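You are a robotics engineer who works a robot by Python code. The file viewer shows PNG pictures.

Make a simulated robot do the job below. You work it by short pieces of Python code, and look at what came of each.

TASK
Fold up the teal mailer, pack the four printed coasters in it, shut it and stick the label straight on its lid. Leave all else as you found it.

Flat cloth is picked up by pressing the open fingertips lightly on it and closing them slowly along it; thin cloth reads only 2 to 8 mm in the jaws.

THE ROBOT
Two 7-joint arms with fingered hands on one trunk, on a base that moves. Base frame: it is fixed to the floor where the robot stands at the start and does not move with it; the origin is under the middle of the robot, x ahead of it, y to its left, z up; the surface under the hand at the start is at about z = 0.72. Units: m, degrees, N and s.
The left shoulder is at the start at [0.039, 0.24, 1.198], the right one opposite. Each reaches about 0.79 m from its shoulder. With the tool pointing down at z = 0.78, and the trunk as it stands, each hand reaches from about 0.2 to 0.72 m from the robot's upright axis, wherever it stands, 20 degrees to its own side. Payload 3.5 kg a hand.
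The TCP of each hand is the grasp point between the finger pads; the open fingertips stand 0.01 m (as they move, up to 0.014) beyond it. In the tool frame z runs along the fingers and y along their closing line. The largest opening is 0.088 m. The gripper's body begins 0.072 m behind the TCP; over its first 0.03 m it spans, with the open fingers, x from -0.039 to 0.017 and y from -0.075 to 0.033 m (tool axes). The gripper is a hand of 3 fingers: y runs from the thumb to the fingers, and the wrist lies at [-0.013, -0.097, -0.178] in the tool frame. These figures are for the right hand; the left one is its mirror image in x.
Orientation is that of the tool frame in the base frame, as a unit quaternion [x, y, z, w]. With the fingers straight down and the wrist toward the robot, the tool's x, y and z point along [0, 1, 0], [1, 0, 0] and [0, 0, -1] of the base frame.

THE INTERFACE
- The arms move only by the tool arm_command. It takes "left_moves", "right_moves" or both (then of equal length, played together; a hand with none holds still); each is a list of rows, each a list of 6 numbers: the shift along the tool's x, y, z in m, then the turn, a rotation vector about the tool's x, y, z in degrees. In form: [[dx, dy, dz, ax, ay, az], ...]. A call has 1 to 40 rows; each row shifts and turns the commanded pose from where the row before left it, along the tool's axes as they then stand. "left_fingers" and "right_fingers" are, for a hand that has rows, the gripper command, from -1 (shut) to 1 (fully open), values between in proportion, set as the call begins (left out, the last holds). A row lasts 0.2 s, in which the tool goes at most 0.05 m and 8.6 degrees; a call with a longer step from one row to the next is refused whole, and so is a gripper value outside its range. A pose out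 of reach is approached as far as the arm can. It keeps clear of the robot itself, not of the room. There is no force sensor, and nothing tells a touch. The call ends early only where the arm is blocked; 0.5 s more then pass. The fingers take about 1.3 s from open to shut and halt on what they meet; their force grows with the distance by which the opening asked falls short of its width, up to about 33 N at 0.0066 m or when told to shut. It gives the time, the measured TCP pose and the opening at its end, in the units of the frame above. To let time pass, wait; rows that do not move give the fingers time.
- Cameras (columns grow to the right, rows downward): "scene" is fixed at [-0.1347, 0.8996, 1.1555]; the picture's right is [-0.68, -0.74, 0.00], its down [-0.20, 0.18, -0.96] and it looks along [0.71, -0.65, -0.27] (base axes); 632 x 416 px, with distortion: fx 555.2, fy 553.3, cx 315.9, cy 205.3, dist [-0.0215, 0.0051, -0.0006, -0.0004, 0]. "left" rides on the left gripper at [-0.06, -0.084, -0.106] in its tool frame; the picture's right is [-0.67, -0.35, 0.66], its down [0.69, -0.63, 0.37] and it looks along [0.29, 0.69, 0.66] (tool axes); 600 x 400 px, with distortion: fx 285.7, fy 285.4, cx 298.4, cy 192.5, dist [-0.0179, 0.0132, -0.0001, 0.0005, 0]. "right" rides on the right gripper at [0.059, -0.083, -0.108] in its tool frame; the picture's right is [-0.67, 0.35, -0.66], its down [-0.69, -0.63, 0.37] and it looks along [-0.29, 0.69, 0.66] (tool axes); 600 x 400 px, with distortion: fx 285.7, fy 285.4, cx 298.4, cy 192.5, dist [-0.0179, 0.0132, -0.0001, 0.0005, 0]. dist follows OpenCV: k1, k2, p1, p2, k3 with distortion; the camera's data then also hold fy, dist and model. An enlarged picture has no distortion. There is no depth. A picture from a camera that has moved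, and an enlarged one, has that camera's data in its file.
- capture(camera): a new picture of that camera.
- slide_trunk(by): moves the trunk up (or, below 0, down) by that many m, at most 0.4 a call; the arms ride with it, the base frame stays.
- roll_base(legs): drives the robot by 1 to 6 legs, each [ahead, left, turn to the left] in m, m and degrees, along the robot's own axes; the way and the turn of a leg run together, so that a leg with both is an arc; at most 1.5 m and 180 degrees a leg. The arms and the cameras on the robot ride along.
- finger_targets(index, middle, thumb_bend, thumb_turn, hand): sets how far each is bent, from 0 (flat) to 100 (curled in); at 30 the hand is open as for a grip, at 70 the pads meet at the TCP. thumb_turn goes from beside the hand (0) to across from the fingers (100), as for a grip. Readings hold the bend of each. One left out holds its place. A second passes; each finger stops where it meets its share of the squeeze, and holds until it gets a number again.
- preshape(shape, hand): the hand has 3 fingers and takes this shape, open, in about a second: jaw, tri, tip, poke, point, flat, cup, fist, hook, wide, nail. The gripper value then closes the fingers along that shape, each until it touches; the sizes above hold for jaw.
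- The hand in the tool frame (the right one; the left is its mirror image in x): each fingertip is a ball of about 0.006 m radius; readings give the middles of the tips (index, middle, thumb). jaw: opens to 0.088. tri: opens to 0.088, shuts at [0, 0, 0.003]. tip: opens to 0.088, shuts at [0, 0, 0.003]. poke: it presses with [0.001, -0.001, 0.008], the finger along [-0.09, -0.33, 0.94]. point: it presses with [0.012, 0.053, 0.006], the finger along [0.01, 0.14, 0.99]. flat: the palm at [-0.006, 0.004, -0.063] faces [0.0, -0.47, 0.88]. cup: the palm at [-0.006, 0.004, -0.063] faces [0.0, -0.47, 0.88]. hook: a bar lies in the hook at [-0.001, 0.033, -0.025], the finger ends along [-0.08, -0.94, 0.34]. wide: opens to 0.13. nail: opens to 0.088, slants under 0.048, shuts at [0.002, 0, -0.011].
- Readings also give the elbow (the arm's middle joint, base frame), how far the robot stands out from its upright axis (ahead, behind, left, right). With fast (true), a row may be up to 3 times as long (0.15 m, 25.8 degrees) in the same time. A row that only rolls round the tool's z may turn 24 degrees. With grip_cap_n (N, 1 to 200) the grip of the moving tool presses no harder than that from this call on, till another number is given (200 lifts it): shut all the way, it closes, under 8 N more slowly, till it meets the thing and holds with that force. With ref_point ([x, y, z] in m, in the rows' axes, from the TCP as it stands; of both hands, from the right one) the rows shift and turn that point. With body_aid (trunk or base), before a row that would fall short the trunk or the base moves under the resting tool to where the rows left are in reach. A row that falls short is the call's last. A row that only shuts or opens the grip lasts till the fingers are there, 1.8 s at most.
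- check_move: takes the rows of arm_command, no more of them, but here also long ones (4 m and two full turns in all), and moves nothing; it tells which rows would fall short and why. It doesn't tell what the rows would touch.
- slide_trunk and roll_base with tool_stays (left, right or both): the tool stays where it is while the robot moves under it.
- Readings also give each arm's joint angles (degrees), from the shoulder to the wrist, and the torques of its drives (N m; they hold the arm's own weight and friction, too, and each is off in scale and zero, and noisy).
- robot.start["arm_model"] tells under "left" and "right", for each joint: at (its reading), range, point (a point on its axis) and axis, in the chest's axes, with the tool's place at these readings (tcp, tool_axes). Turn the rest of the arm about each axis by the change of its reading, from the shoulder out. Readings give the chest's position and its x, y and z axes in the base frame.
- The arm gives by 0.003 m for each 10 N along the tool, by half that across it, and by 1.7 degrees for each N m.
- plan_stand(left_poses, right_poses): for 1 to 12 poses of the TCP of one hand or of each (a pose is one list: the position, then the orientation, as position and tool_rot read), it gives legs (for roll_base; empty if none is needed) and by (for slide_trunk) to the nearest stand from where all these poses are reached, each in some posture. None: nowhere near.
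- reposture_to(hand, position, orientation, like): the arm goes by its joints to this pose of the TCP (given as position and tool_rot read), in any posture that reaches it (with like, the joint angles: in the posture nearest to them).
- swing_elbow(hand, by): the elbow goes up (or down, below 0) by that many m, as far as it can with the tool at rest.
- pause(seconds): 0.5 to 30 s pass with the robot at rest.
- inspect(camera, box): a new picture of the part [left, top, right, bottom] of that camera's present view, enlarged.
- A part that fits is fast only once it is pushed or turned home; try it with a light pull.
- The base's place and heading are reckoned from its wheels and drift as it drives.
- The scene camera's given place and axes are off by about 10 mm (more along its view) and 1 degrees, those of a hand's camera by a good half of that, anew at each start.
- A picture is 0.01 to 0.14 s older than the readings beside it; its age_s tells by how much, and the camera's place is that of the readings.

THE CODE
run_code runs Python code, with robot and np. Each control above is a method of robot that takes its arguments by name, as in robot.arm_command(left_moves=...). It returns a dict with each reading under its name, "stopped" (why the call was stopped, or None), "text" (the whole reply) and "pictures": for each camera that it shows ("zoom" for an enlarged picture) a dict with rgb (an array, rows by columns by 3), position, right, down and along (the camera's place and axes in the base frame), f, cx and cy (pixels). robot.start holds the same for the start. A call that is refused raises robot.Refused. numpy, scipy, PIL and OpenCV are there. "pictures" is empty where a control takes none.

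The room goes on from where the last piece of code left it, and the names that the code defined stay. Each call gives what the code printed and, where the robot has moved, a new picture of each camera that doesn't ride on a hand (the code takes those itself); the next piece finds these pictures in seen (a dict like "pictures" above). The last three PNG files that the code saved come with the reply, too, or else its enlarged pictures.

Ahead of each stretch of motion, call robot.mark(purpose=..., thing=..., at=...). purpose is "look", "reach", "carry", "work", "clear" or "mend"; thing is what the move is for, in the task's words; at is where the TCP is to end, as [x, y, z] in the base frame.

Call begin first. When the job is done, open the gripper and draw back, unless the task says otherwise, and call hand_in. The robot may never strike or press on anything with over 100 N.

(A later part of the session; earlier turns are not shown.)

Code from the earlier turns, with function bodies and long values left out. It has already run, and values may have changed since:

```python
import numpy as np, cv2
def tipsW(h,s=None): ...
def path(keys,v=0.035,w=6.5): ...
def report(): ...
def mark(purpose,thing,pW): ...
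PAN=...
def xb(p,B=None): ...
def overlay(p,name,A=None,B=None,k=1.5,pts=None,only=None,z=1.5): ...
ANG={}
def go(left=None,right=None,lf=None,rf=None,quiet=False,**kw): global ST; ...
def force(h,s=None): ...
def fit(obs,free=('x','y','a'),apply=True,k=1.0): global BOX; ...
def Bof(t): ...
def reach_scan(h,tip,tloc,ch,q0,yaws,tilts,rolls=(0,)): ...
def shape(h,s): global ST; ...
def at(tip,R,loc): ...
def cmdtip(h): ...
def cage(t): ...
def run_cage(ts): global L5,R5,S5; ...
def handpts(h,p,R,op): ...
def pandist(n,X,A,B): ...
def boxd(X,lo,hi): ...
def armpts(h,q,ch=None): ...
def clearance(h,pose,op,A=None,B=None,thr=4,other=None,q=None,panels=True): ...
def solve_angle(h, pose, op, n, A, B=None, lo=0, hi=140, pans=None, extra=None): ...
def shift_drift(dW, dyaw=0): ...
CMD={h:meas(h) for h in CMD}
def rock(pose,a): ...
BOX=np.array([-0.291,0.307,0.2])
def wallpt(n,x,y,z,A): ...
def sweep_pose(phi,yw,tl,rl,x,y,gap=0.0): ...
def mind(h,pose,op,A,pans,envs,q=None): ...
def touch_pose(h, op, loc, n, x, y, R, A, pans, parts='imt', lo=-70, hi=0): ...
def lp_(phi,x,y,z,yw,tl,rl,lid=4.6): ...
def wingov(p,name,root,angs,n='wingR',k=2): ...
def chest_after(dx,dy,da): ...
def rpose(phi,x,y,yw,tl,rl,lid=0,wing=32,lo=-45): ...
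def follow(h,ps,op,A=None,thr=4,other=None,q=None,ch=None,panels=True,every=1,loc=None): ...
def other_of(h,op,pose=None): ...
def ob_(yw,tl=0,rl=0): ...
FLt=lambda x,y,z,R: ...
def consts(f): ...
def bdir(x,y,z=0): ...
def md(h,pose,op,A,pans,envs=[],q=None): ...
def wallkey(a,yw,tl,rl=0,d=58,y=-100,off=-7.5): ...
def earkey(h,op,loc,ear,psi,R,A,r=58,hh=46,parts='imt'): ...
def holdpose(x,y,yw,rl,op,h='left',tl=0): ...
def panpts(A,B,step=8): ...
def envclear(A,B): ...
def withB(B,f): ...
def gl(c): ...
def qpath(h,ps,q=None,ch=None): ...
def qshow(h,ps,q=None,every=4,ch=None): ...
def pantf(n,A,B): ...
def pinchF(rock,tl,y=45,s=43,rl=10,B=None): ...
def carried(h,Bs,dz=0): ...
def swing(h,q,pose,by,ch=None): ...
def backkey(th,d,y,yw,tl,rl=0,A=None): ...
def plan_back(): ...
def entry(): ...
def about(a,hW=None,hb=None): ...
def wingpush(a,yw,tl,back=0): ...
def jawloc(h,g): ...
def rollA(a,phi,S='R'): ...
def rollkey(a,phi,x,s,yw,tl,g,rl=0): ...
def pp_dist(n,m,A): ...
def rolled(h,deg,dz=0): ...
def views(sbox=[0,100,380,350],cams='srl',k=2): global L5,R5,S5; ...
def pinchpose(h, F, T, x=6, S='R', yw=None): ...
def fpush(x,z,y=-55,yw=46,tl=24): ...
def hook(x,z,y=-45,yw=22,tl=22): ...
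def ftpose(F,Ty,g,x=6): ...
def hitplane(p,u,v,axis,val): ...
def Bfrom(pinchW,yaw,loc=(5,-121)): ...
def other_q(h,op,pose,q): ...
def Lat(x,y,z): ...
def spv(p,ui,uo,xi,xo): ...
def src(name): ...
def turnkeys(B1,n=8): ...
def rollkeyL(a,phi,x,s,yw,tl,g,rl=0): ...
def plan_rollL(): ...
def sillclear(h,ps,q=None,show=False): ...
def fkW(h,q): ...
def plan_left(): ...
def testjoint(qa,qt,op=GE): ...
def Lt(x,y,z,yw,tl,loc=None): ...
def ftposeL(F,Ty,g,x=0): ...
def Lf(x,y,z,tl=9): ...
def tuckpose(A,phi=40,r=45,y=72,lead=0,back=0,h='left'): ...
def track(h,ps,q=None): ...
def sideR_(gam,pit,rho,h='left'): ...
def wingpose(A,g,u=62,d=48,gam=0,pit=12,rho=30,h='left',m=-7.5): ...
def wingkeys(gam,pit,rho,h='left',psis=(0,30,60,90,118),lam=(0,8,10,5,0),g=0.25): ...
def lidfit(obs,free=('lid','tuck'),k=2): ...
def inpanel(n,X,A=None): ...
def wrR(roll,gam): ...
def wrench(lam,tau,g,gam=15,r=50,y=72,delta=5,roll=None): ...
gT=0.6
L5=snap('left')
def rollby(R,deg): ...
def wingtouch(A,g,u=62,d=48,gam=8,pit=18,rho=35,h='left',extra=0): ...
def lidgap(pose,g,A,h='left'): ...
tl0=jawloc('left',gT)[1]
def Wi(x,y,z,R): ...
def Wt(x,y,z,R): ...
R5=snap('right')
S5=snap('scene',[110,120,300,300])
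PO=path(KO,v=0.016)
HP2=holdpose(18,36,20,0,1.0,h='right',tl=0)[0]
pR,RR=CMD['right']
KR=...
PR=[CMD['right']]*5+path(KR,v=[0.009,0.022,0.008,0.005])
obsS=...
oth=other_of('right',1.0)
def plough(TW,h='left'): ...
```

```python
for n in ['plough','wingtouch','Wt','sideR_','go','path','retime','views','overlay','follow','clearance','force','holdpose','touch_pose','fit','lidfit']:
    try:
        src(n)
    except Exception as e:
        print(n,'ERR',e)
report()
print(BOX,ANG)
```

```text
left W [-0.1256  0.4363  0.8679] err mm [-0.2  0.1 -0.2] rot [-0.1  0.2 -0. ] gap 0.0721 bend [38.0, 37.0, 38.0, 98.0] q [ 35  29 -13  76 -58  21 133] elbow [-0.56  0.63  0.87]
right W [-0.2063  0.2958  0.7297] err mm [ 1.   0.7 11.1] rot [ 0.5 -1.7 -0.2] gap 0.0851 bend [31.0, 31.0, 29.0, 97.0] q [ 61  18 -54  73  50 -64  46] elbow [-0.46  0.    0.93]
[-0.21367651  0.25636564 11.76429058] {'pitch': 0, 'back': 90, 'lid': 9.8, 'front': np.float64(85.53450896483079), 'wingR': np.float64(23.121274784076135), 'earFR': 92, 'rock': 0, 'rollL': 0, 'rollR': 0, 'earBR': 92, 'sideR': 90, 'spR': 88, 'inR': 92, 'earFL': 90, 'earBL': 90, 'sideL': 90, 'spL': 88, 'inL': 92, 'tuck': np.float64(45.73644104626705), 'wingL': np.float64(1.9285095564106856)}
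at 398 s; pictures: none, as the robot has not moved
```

```python
for n in ['plough','wingtouch','Wt','sideR_','go','path','retime','views','overlay','follow','clearance','force','holdpose','touch_pose','fit','lidfit']:
    try:
        print(src(n))
    except Exception as e:
        print(n,'ERR',e)
```

```text
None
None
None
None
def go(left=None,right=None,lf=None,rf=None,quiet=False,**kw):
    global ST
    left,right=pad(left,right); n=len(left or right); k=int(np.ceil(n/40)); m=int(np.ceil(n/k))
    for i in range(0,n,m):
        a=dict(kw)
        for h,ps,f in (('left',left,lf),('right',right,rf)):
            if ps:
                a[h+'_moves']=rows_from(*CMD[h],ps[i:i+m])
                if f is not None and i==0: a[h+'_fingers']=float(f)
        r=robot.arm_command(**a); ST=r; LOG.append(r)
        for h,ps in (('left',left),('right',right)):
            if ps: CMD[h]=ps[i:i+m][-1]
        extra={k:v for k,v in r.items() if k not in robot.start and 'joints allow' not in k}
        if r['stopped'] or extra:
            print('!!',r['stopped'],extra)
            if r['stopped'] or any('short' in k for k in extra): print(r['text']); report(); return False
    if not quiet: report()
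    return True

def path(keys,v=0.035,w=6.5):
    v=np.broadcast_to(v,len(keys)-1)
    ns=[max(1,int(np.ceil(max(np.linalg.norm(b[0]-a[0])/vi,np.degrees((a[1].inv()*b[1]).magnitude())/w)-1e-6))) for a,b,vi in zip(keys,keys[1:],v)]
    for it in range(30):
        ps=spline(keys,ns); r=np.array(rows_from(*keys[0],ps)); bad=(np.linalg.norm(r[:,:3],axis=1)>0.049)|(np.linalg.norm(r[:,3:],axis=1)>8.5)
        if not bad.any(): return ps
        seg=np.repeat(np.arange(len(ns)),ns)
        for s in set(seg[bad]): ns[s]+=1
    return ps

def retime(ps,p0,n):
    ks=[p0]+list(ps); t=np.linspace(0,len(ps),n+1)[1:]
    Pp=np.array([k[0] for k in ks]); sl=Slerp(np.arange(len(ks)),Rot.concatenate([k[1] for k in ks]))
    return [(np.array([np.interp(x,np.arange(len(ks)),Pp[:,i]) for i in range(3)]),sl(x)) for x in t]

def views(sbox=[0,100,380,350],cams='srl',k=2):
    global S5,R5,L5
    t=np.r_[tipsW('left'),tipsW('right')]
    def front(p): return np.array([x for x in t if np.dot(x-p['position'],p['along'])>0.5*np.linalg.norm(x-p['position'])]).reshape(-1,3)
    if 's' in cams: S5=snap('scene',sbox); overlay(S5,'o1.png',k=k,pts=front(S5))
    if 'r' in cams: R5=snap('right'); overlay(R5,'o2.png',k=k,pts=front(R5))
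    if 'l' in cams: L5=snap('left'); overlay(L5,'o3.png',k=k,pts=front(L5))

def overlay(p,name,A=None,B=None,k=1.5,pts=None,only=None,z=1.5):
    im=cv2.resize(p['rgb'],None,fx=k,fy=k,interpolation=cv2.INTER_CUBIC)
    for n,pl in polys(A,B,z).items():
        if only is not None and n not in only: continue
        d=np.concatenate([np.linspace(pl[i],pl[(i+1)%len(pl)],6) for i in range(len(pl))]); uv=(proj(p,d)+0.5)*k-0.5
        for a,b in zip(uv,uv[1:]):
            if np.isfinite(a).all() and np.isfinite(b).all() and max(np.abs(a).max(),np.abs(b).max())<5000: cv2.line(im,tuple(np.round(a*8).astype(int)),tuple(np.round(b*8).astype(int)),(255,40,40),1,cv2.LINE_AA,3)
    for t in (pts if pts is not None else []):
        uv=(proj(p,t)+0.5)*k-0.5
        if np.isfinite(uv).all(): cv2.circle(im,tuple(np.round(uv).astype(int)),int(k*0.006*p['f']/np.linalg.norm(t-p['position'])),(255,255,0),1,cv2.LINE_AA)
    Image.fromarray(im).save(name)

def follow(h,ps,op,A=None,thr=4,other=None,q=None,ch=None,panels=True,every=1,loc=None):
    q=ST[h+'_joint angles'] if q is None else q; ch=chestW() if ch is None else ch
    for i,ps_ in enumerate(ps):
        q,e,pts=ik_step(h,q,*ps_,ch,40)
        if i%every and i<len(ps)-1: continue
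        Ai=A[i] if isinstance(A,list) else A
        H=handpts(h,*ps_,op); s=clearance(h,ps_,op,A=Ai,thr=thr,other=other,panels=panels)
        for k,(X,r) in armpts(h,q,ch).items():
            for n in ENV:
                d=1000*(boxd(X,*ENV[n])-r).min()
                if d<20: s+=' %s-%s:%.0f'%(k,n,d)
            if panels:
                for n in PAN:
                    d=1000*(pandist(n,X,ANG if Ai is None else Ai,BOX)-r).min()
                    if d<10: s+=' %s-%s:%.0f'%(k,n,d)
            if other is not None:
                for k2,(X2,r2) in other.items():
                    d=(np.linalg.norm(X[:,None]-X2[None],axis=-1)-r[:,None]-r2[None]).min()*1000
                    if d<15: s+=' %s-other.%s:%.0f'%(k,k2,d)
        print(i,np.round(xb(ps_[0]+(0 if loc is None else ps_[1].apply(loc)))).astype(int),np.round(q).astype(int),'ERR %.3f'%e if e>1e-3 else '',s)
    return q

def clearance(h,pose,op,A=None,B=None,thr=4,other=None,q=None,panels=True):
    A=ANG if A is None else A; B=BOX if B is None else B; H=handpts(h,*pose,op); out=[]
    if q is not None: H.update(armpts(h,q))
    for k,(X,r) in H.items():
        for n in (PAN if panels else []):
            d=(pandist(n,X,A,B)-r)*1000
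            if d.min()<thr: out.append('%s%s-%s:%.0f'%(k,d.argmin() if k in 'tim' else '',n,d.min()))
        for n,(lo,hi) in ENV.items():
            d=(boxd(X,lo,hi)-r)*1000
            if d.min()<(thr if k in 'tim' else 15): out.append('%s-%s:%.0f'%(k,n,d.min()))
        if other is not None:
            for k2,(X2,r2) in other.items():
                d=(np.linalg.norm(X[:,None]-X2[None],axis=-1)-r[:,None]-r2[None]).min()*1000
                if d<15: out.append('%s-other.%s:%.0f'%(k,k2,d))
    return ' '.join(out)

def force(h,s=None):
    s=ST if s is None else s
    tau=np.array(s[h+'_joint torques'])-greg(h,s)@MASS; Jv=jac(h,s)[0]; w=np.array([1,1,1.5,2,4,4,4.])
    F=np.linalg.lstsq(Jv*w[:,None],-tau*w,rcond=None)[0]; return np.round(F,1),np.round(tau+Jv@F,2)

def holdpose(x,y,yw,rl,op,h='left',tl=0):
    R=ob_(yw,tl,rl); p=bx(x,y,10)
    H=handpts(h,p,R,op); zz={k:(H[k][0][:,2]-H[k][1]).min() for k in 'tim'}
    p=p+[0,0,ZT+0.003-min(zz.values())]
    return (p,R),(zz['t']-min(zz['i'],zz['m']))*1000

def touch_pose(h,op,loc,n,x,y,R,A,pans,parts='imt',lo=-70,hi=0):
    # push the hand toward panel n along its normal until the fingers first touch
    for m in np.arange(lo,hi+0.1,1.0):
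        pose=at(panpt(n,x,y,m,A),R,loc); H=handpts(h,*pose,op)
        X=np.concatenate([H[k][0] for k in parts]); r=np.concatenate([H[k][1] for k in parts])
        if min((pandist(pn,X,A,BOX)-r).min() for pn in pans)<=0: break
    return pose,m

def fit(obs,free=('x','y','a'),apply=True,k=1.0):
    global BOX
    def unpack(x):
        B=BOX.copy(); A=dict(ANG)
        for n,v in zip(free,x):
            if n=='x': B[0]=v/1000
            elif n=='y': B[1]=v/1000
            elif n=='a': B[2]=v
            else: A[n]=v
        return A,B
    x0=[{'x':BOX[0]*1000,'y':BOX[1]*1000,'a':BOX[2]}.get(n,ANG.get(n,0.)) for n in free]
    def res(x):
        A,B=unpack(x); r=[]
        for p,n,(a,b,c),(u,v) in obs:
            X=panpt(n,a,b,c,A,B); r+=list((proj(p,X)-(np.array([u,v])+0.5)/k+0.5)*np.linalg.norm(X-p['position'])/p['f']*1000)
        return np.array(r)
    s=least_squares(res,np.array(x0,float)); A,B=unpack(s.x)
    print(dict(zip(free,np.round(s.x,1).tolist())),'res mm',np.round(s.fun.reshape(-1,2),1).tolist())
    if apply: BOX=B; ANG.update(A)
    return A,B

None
at 398 s; pictures: none, as the robot has not moved
```

```python
import inspect as _i
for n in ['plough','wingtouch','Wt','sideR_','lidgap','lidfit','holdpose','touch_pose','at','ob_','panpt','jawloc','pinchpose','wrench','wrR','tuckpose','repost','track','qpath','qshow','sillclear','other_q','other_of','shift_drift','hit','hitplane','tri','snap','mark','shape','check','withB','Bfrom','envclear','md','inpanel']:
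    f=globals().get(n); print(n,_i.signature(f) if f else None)
views()
KW,AW=plough([(2,9,54,46,45,50,10),(16,15,54,45,45,50,10),(36,15,55,46,42,50,10),(62,11,56,47,27,42,12),(90,4,58,48,10,34,16),(115,-2,60,48,0,28,18),(135,-6,62,48,-3,27,18)])
print(xb(tipsW('left')), [np.round(xb(k[0])) for k in KW])
```

```text
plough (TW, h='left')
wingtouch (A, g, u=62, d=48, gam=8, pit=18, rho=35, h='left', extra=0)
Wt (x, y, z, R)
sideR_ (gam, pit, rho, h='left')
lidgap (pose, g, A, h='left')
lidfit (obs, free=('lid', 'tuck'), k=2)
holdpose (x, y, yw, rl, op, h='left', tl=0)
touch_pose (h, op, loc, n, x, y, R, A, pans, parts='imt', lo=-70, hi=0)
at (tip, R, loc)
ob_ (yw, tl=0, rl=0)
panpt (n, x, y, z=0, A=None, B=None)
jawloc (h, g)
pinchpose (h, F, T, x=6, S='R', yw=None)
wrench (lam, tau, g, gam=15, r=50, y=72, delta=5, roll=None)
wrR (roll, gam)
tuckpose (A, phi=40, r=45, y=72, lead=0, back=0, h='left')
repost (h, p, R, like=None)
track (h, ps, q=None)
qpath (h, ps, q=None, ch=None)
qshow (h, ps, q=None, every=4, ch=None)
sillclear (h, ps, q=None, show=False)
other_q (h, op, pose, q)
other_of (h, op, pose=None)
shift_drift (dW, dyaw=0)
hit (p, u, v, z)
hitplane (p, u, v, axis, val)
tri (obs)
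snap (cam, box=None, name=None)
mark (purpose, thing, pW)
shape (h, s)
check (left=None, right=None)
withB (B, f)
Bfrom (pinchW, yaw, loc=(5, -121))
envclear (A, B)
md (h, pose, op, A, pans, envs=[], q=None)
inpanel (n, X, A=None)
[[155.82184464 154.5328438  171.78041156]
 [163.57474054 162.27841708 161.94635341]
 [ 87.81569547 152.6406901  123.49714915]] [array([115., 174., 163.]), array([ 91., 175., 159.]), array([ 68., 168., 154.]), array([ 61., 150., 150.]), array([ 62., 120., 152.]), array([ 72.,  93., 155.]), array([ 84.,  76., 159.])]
at 398 s; pictures: o1.png, o2.png, o3.png
```

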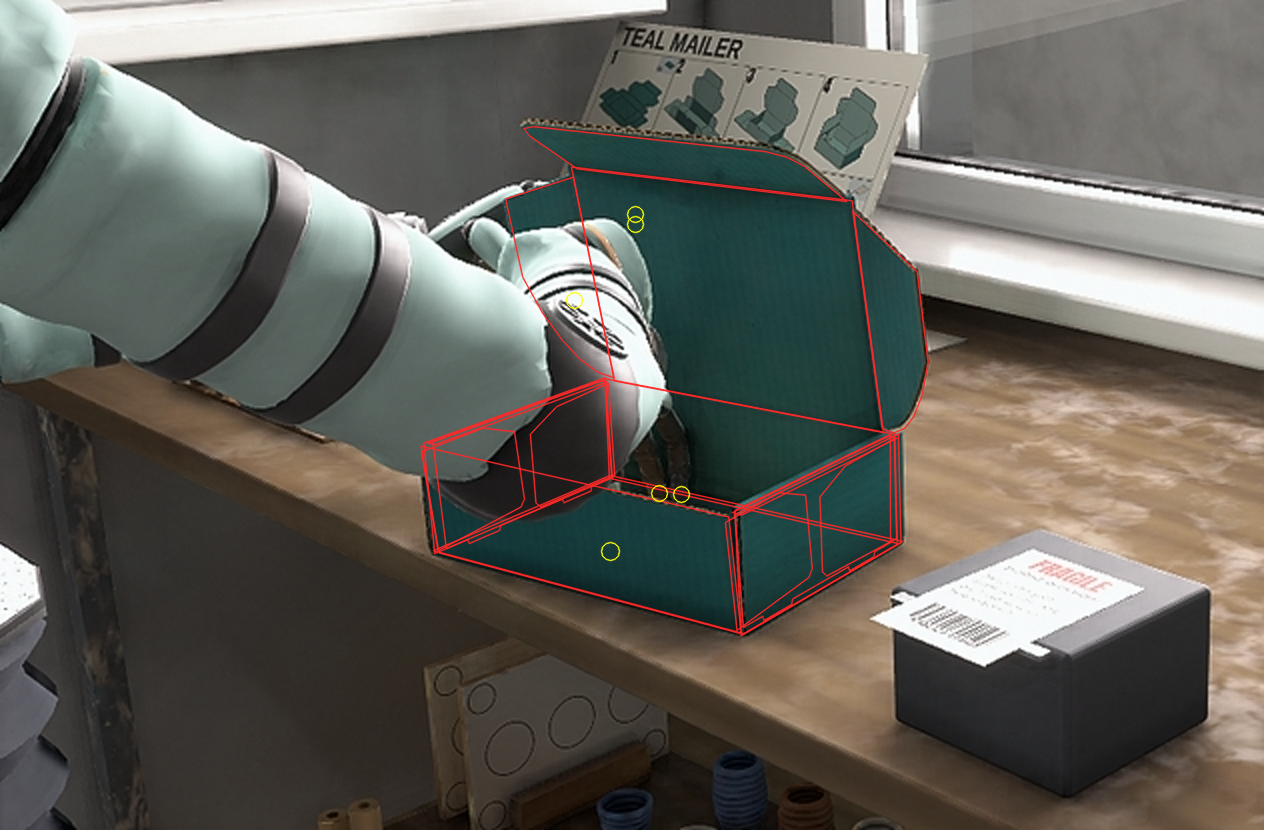

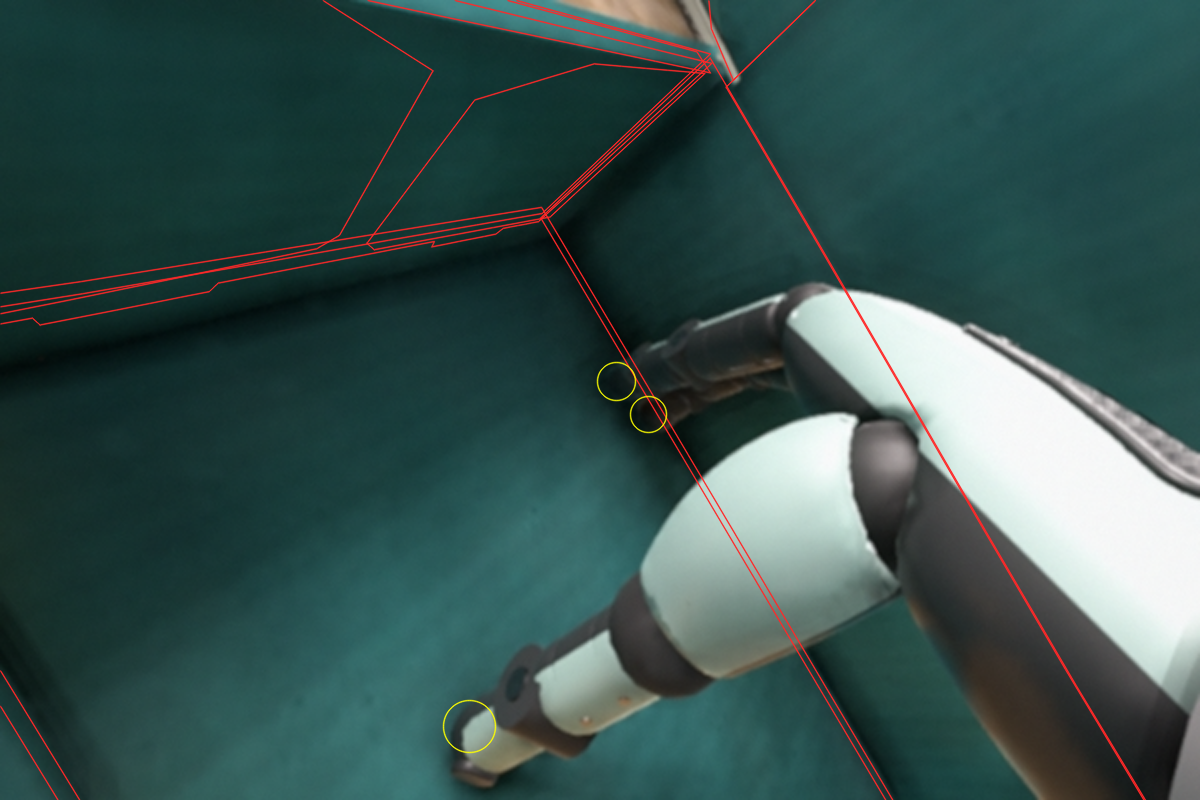

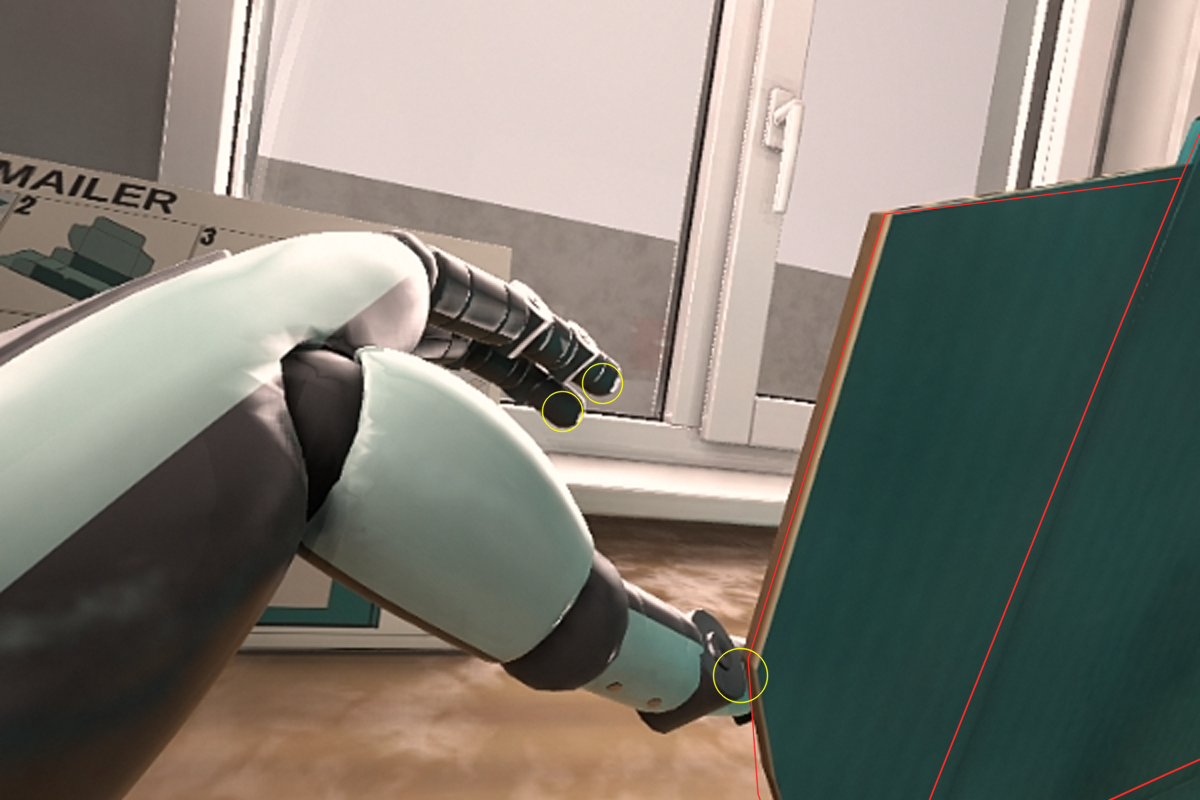

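```python
print([ (a['wingL'],a['lid']) for a in AW])
P1=path([CMD['left']]+KW[:3],v=[0.012,0.008,0.008],w=5)
print(len(P1))
oth=other_of('right',1.0)
follow('left',P1,gT,other=oth,every=1)
for k,a in zip(KW,AW):
    H=handpts('left',*k,gT); X,r=H['t']; d=(pandist('wingL',X,a,BOX)-r)*1000
    print(a['wingL'],np.round(d,0).tolist(), np.round(xb(X[d.argmin()])), np.round(inpanel('wingL',X[d.argmin()],a),0))
```

```text
[(2, 9), (16, 15), (36, 15), (62, 11), (90, 4), (115, -2), (135, -6)]
15
0 [123 162 151] [ 32  25  -9  78 -59  17 128]  
1 [123 165 155] [ 30  19  -4  80 -61  14 122]  
2 [123 168 158] [ 29  13   1  82 -62  14 115]  
3 [121 170 160] [ 28   7   6  83 -63  16 107]  
4 [120 172 162] [ 28   2  10  83 -64  18 100]  t9-wingL:3
5 [118 173 163] [ 28  -1  13  84 -64  19  96]  t9-wingL:1
6 [115 174 163] [ 27  -2  13  84 -64  19  94]  t9-wingL:0
7 [111 175 162] [ 27  -2  13  85 -64  19  95]  t8-wingL:-2
8 [105 175 162] [ 25  -2  12  87 -64  19  95]  t7-wingL:-5
9 [ 97 175 160] [ 24  -2  12  88 -64  18  96]  t4-wingL:-7
10 [ 91 175 159] [ 23  -3  11  90 -64  18  96]  t0-wingL:-6
11 [ 85 174 158] [ 22  -3  11  91 -64  18  96]  t0-wingL:-2
12 [ 79 173 157] [ 21  -3  10  91 -64  18  96]  
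13 [ 73 171 155] [ 20  -2   9  92 -65  19  97]  
14 [ 68 168 154] [ 19  -2   8  93 -65  19  97]  
2 [17.0, 15.0, 13.0, 10.0, 8.0, 6.0, 6.0, 3.0, 0.0, -0.0, 2.0, 6.0, 6.0, 8.0, 10.0, 12.0, 15.0, 17.0, 17.0, 20.0, 23.0, 25.0, 28.0, 31.0] [ 72. 183. 144.] [222. 183.  -5.]
16 [9.0, 8.0, 6.0, 5.0, 4.0, 2.0, 2.0, 0.0, -0.0, 2.0, 5.0, 9.0, 9.0, 12.0, 14.0, 16.0, 19.0, 21.0, 21.0, 23.0, 26.0, 29.0, 32.0, 34.0] [ 50. 180. 138.] [221. 181.  -8.]
36 [0.0, -0.0, -0.0, -0.0, -0.0, -0.0, -0.0, 0.0, 3.0, 6.0, 10.0, 15.0, 15.0, 17.0, 19.0, 22.0, 24.0, 27.0, 27.0, 29.0, 32.0, 35.0, 38.0, 40.0] [ 34. 167. 128.] [216. 174.  -8.]
62 [-1.0, 2.0, 4.0, 6.0, 8.0, 10.0, 10.0, 13.0, 16.0, 20.0, 24.0, 28.0, 28.0, 31.0, 33.0, 35.0, 38.0, 40.0, 40.0, 43.0, 46.0, 49.0, 52.0, 54.0] [ 31. 140. 122.] [208. 158.  -7.]
90 [-0.0, 3.0, 6.0, 9.0, 12.0, 15.0, 15.0, 20.0, 25.0, 29.0, 34.0, 39.0, 39.0, 41.0, 44.0, 47.0, 49.0, 52.0, 52.0, 55.0, 58.0, 61.0, 64.0, 67.0] [ 28. 119. 129.] [210. 160.  -7.]
115 [-0.0, 3.0, 5.0, 8.0, 11.0, 13.0, 13.0, 17.0, 21.0, 25.0, 29.0, 33.0, 33.0, 35.0, 37.0, 38.0, 40.0, 42.0, 42.0, 45.0, 47.0, 50.0, 52.0, 55.0] [ 35.  98. 136.] [212. 160.  -8.]
135 [-0.0, 1.0, 3.0, 5.0, 7.0, 9.0, 9.0, 11.0, 14.0, 16.0, 19.0, 22.0, 22.0, 23.0, 24.0, 25.0, 26.0, 27.0, 27.0, 29.0, 31.0, 33.0, 35.0, 37.0] [ 47.  83. 140.] [214. 160.  -7.]
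at 398 s; pictures: none, as the robot has not moved
```

```python
print(sillclear('left',P1))
F0=force('left')[0]; print(F0, force('right')[0])
mark('work','left lid wing of the teal mailer',KW[2][0])
go(left=P1)
print(force('left')[0]-F0, force('right')[0])
ANG.update(wingL=36,lid=15)
views()
```

```text
(211, 0, array([-0.57,  0.61,  0.85]), array([ 19.,  -2.,   8.,  93., -65.,  19.,  97.]), np.float64(0.0001))
[-4.6  1.   1.9] [-6.6 -3.5 30.6]
left W [-0.1821  0.4341  0.8748] err mm [-0.3 -0.4  0.5] rot [ 0.3 -0.2  0.3] gap 0.0705 bend [38.0, 37.0, 39.0, 98.0] q [ 18   0   6  93 -56  17  92] elbow [-0.65  0.5   0.81]
right W [-0.2067  0.2953  0.7301] err mm [ 0.6  0.2 11.5] rot [ 0.7 -1.7 -0.1] gap 0.0861 bend [31.0, 30.0, 30.0, 97.0] q [ 61  19 -54  73  50 -64  46] elbow [-0.46  0.    0.93]
[3.7 3.6 2.1] [-7.4 -3.7 29.4]
at 402 s; pictures: scene, o1.png, o2.png, o3.png
```

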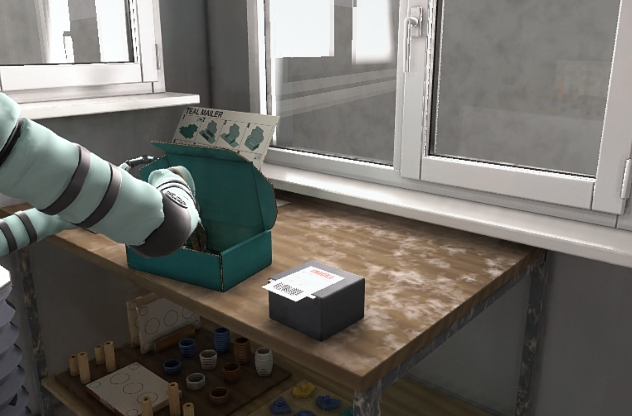

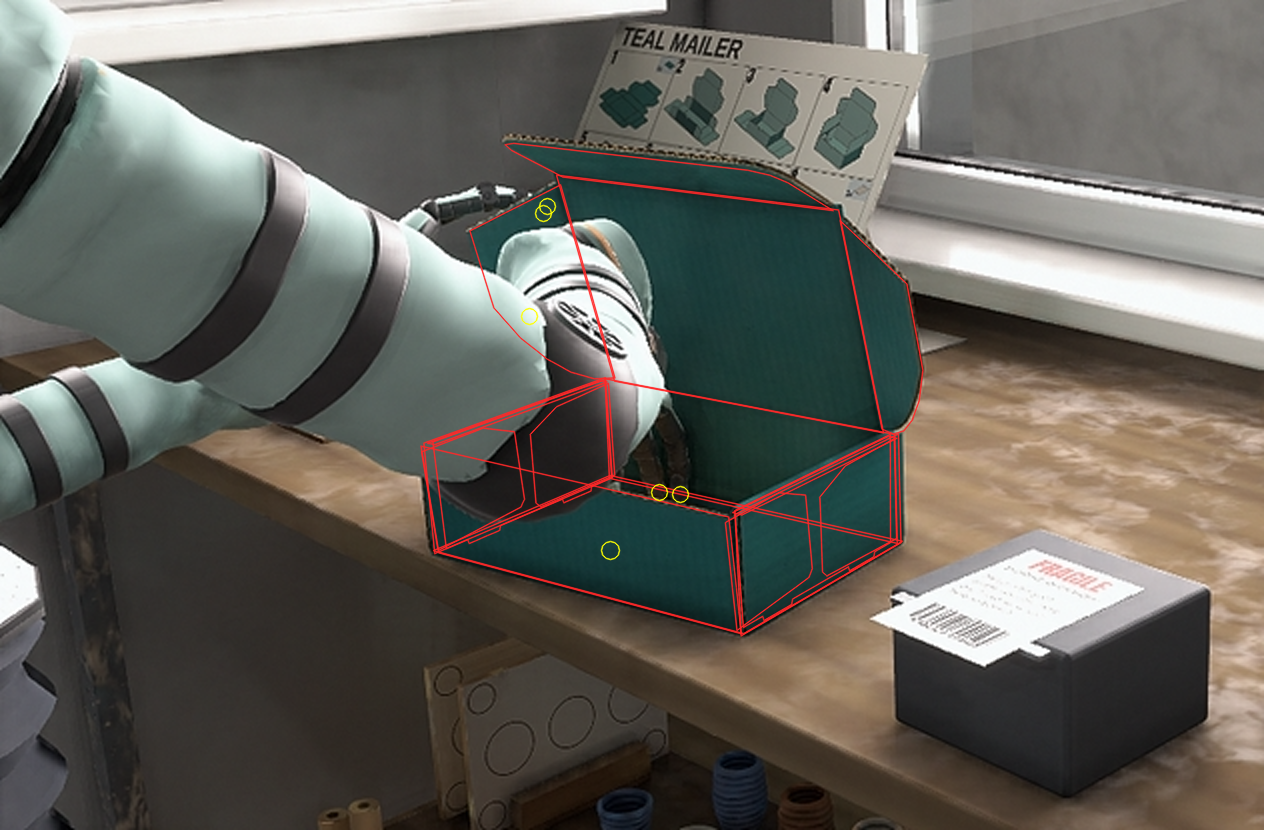

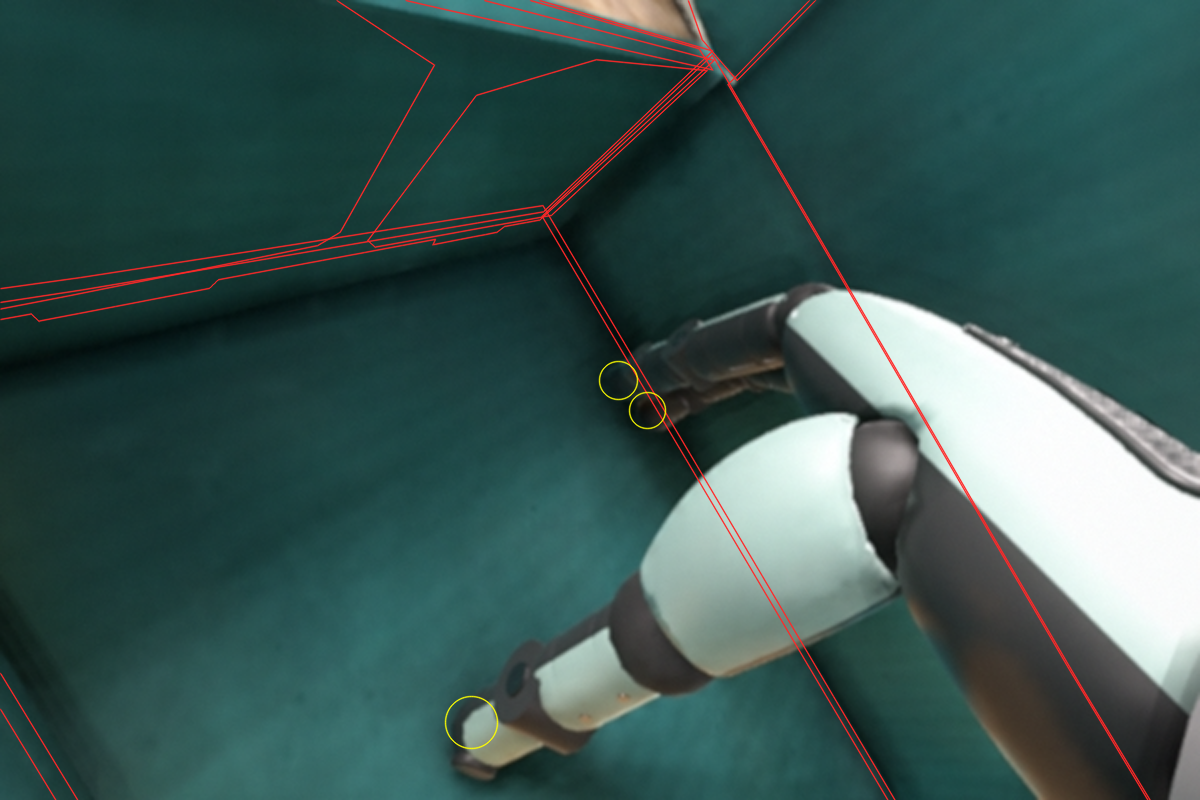

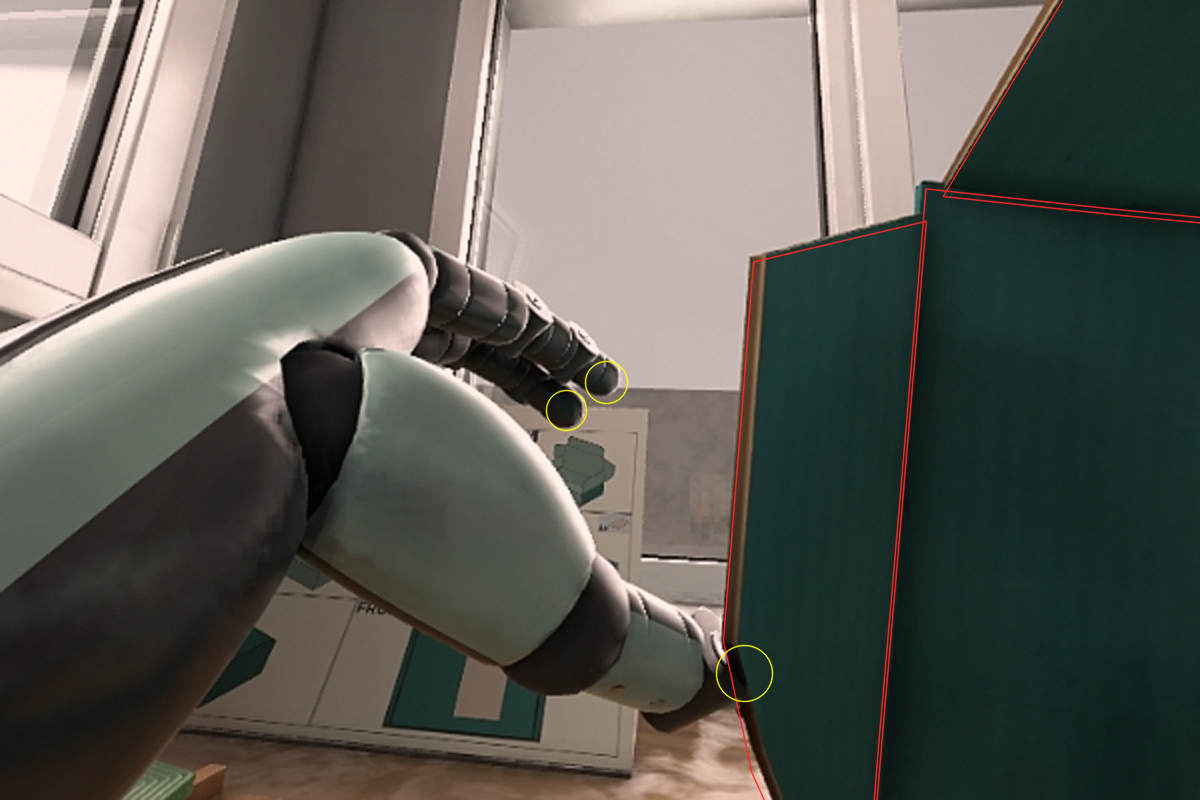

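```python
P2=path([CMD['left']]+KW[3:],v=0.009,w=5)
print(len(P2))
oth=other_of('right',1.0)
follow('left',P2,gT,other=oth,every=1,panels=False)
Af=dict(ANG,lid=0,wingL=156)
pf=wingtouch(Af,-0.25,gam=-4,rho=27)
print(pf if not isinstance(pf[0],np.ndarray) else np.round(xb(pf[0])))
for k,a in zip(KW[3:],AW[3:]):
    print(a['wingL'],a['lid'],clearance('left',k,gT,A=a,thr=6), lidgap(k,gT,a))
print(clearance('left',pf,-0.25,A=Af,thr=6),lidgap(pf,-0.25,Af))
```

```text
15
0 [ 65 164 152] [ 19   5   3  92 -55  16  98]  
1 [ 63 160 151] [ 19   9   0  92 -54  15 103]  
2 [ 62 155 150] [ 20  13  -3  92 -52  14 108]  
3 [ 61 150 150] [ 21  17  -6  91 -51  14 112]  
4 [ 60 143 150] [ 23  21 -10  90 -49  14 117]  
5 [ 60 135 150] [ 25  25 -14  89 -48  14 121]  
6 [ 61 127 151] [ 28  29 -18  87 -47  15 126]  
7 [ 62 120 152] [ 31  32 -21  86 -46  16 129]  
8 [ 64 113 152] [ 33  34 -24  84 -45  17 131]  
9 [ 66 106 153] [ 36  36 -27  83 -44  18 134]  
10 [ 69 100 154] [ 39  37 -29  81 -44  19 136]  
11 [ 72  93 155] [ 41  37 -30  79 -44  21 136]  
12 [ 75  87 156] [ 42  36 -31  77 -44  22 137]  
13 [ 79  82 157] [ 44  36 -32  75 -44  24 136]  
14 [ 84  76 159] [ 45  35 -32  73 -44  25 136]  
[ 74.  68. 147.]
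62 11 t0-wingL:-1 None
90 4 t0-wingL:-0 None
115 -2 t0-wingL:-0 7.9
135 -6 t0-wingL:-0 10.0
t0-wingL:-1 i0-lid:4 4.0
at 402 s; pictures: none, as the robot has not moved
```

```python
mark('work','left lid wing of the teal mailer',KW[-1][0])
go(left=P2[:8])
print(force('left')[0]-F0, force('right')[0])
ANG.update(wingL=90,lid=4)
views()
```

```text
left W [-0.1792  0.3874  0.8729] err mm [-2.1  1.4  0.6] rot [-0.  -0.3 -0. ] gap 0.0711 bend [38.0, 37.0, 38.0, 97.0] q [ 31  33 -22  87 -43  15 127] elbow [-0.58  0.64  0.87]
right W [-0.2066  0.2956  0.7301] err mm [ 0.7  0.5 11.5] rot [ 0.7 -1.7 -0.1] gap 0.0861 bend [31.0, 30.0, 30.0, 97.0] q [ 61  19 -54  73  50 -64  46] elbow [-0.46  0.    0.93]
[ 2.3  0.9 -1.1] [-8.2 -4.6 29.9]
at 404 s; pictures: scene, o1.png, o2.png, o3.png
```

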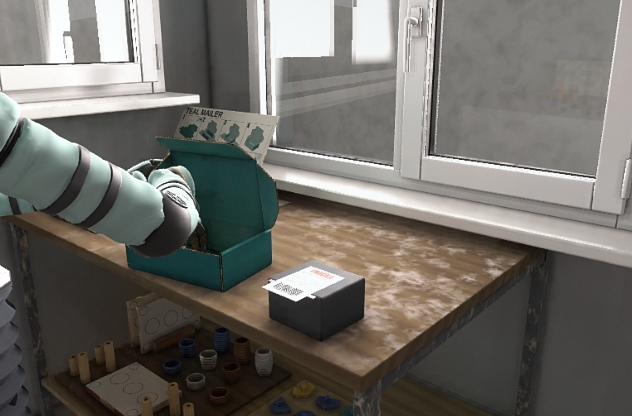

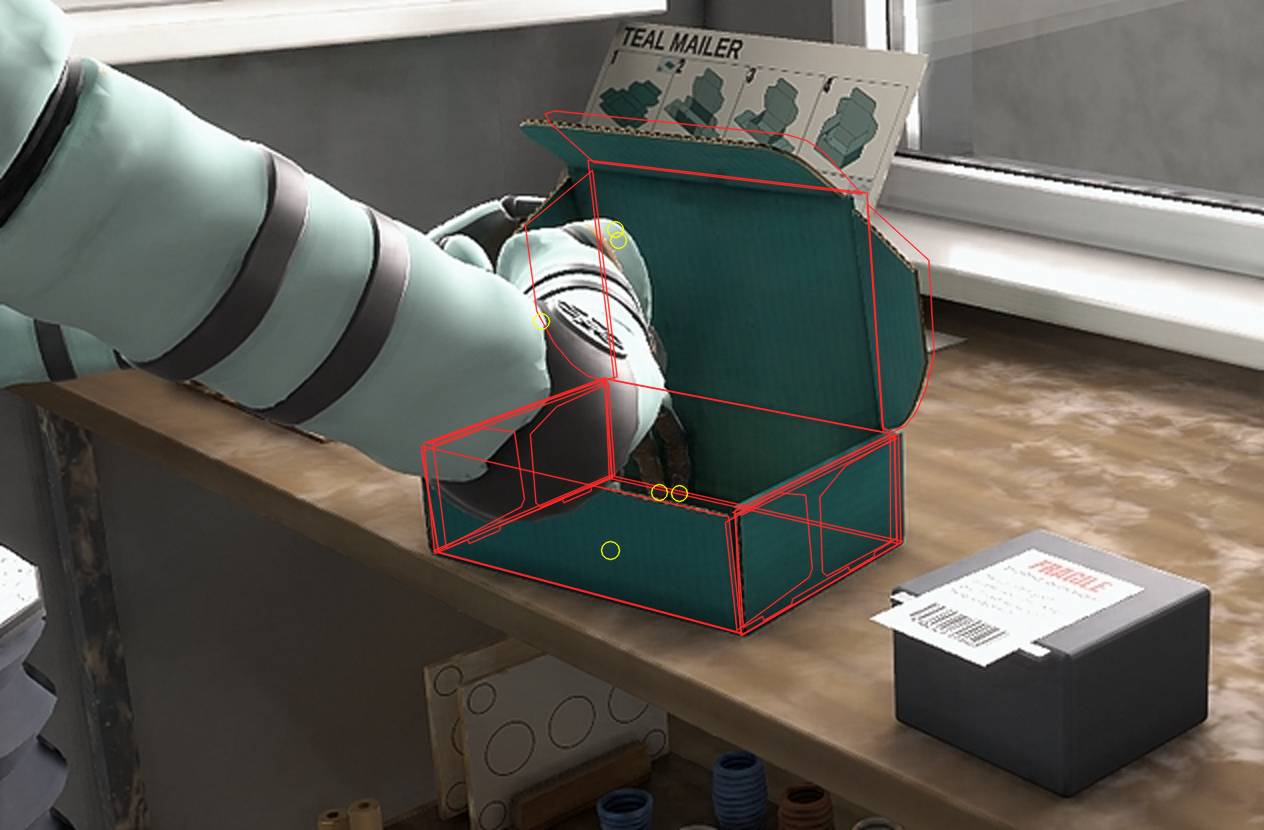

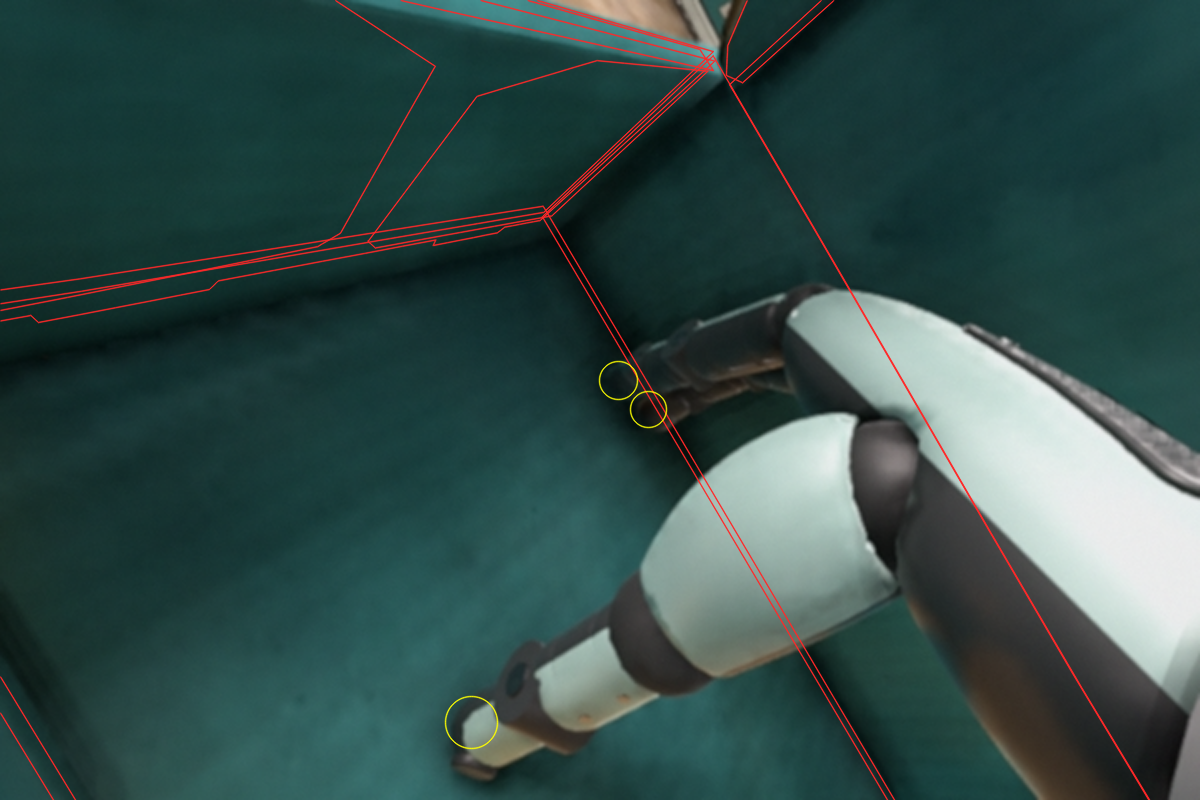

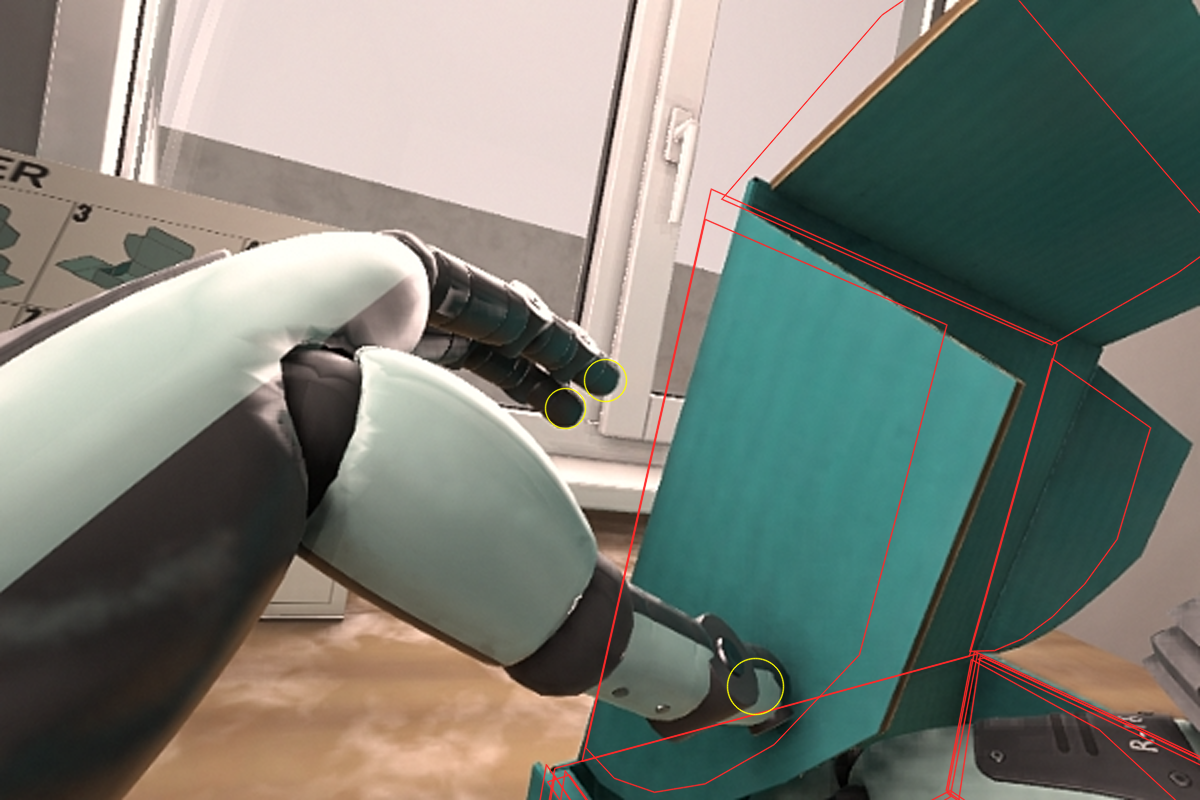

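```python
print(PAN['wingL']); print(PAN['lid']); print(PAN['tuck'])
A,B=fit([(L5,'wingL',(284,176,1.5),(1019,383)),(L5,'lid',(307,111.5,1.5),(755,180)),(S5,'lid',(307,-111.5,1.5),(851,201))],free=('lid','wingL'),k=2,apply=False)
overlay(L5,'o3.png',A=A,k=2)
```

```text
('lid', (0, 111.5), (1, 0), [(155, 111.5), (157, 125), (165, 139), (178, 152), (197, 165), (222, 176), (279, 176), (300, 111.5)])
('back', (152.5, 0), (0, -1), [(152.5, 111.5), (307, 111.5), (307, -111.5), (152.5, -111.5)])
('lid', (307, 0), (0, -1), [(307, 107), (355, 107), (366, 102), (371, 90), (371, -90), (366, -102), (355, -107), (307, -107)])
{'lid': 10.7, 'wingL': 84.0} res mm [[1.5, -5.5], [2.5, 1.4], [-1.1, 0.5]]
at 404 s; pictures: o3.png
```

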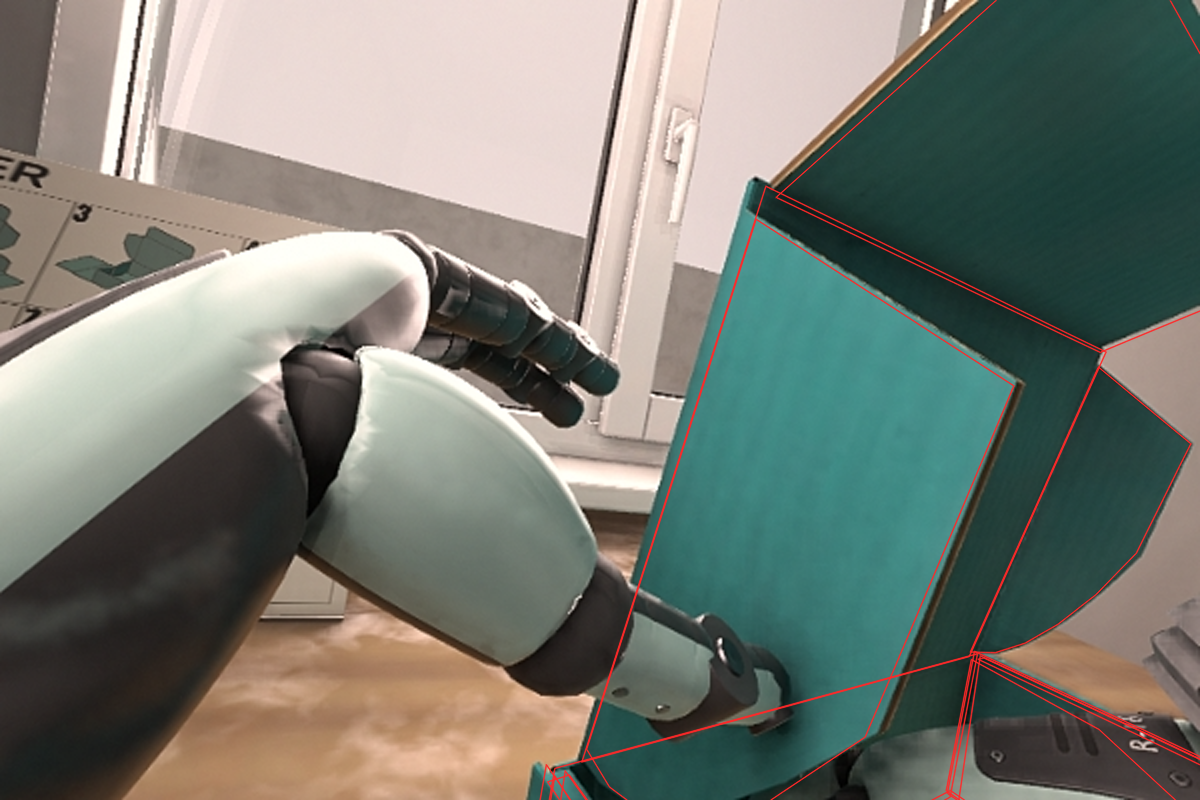

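```python
go(left=P2[8:])
print(force('left')[0]-F0, force('right')[0])
ANG.update(wingL=135,lid=-2)
views()
```

```text
left W [-0.1481  0.3485  0.8795] err mm [-1.1  0.5  0.4] rot [ 0.2 -0.2 -0.2] gap 0.0723 bend [38.0, 37.0, 37.0, 98.0] q [ 46  36 -34  74 -41  24 134] elbow [-0.51  0.64  0.91]
right W [-0.2067  0.2943  0.7321] err mm [ 0.6 -0.8 13.5] rot [ 0.6 -1.5 -0.2] gap 0.0798 bend [31.0, 29.0, 36.0, 97.0] q [ 61  18 -54  73  50 -64  46] elbow [-0.46  0.01  0.93]
[ 0.8 -0.6 -3.1] [-11.4  -7.3  31.4]
at 408 s; pictures: scene, o1.png, o2.png, o3.png
```

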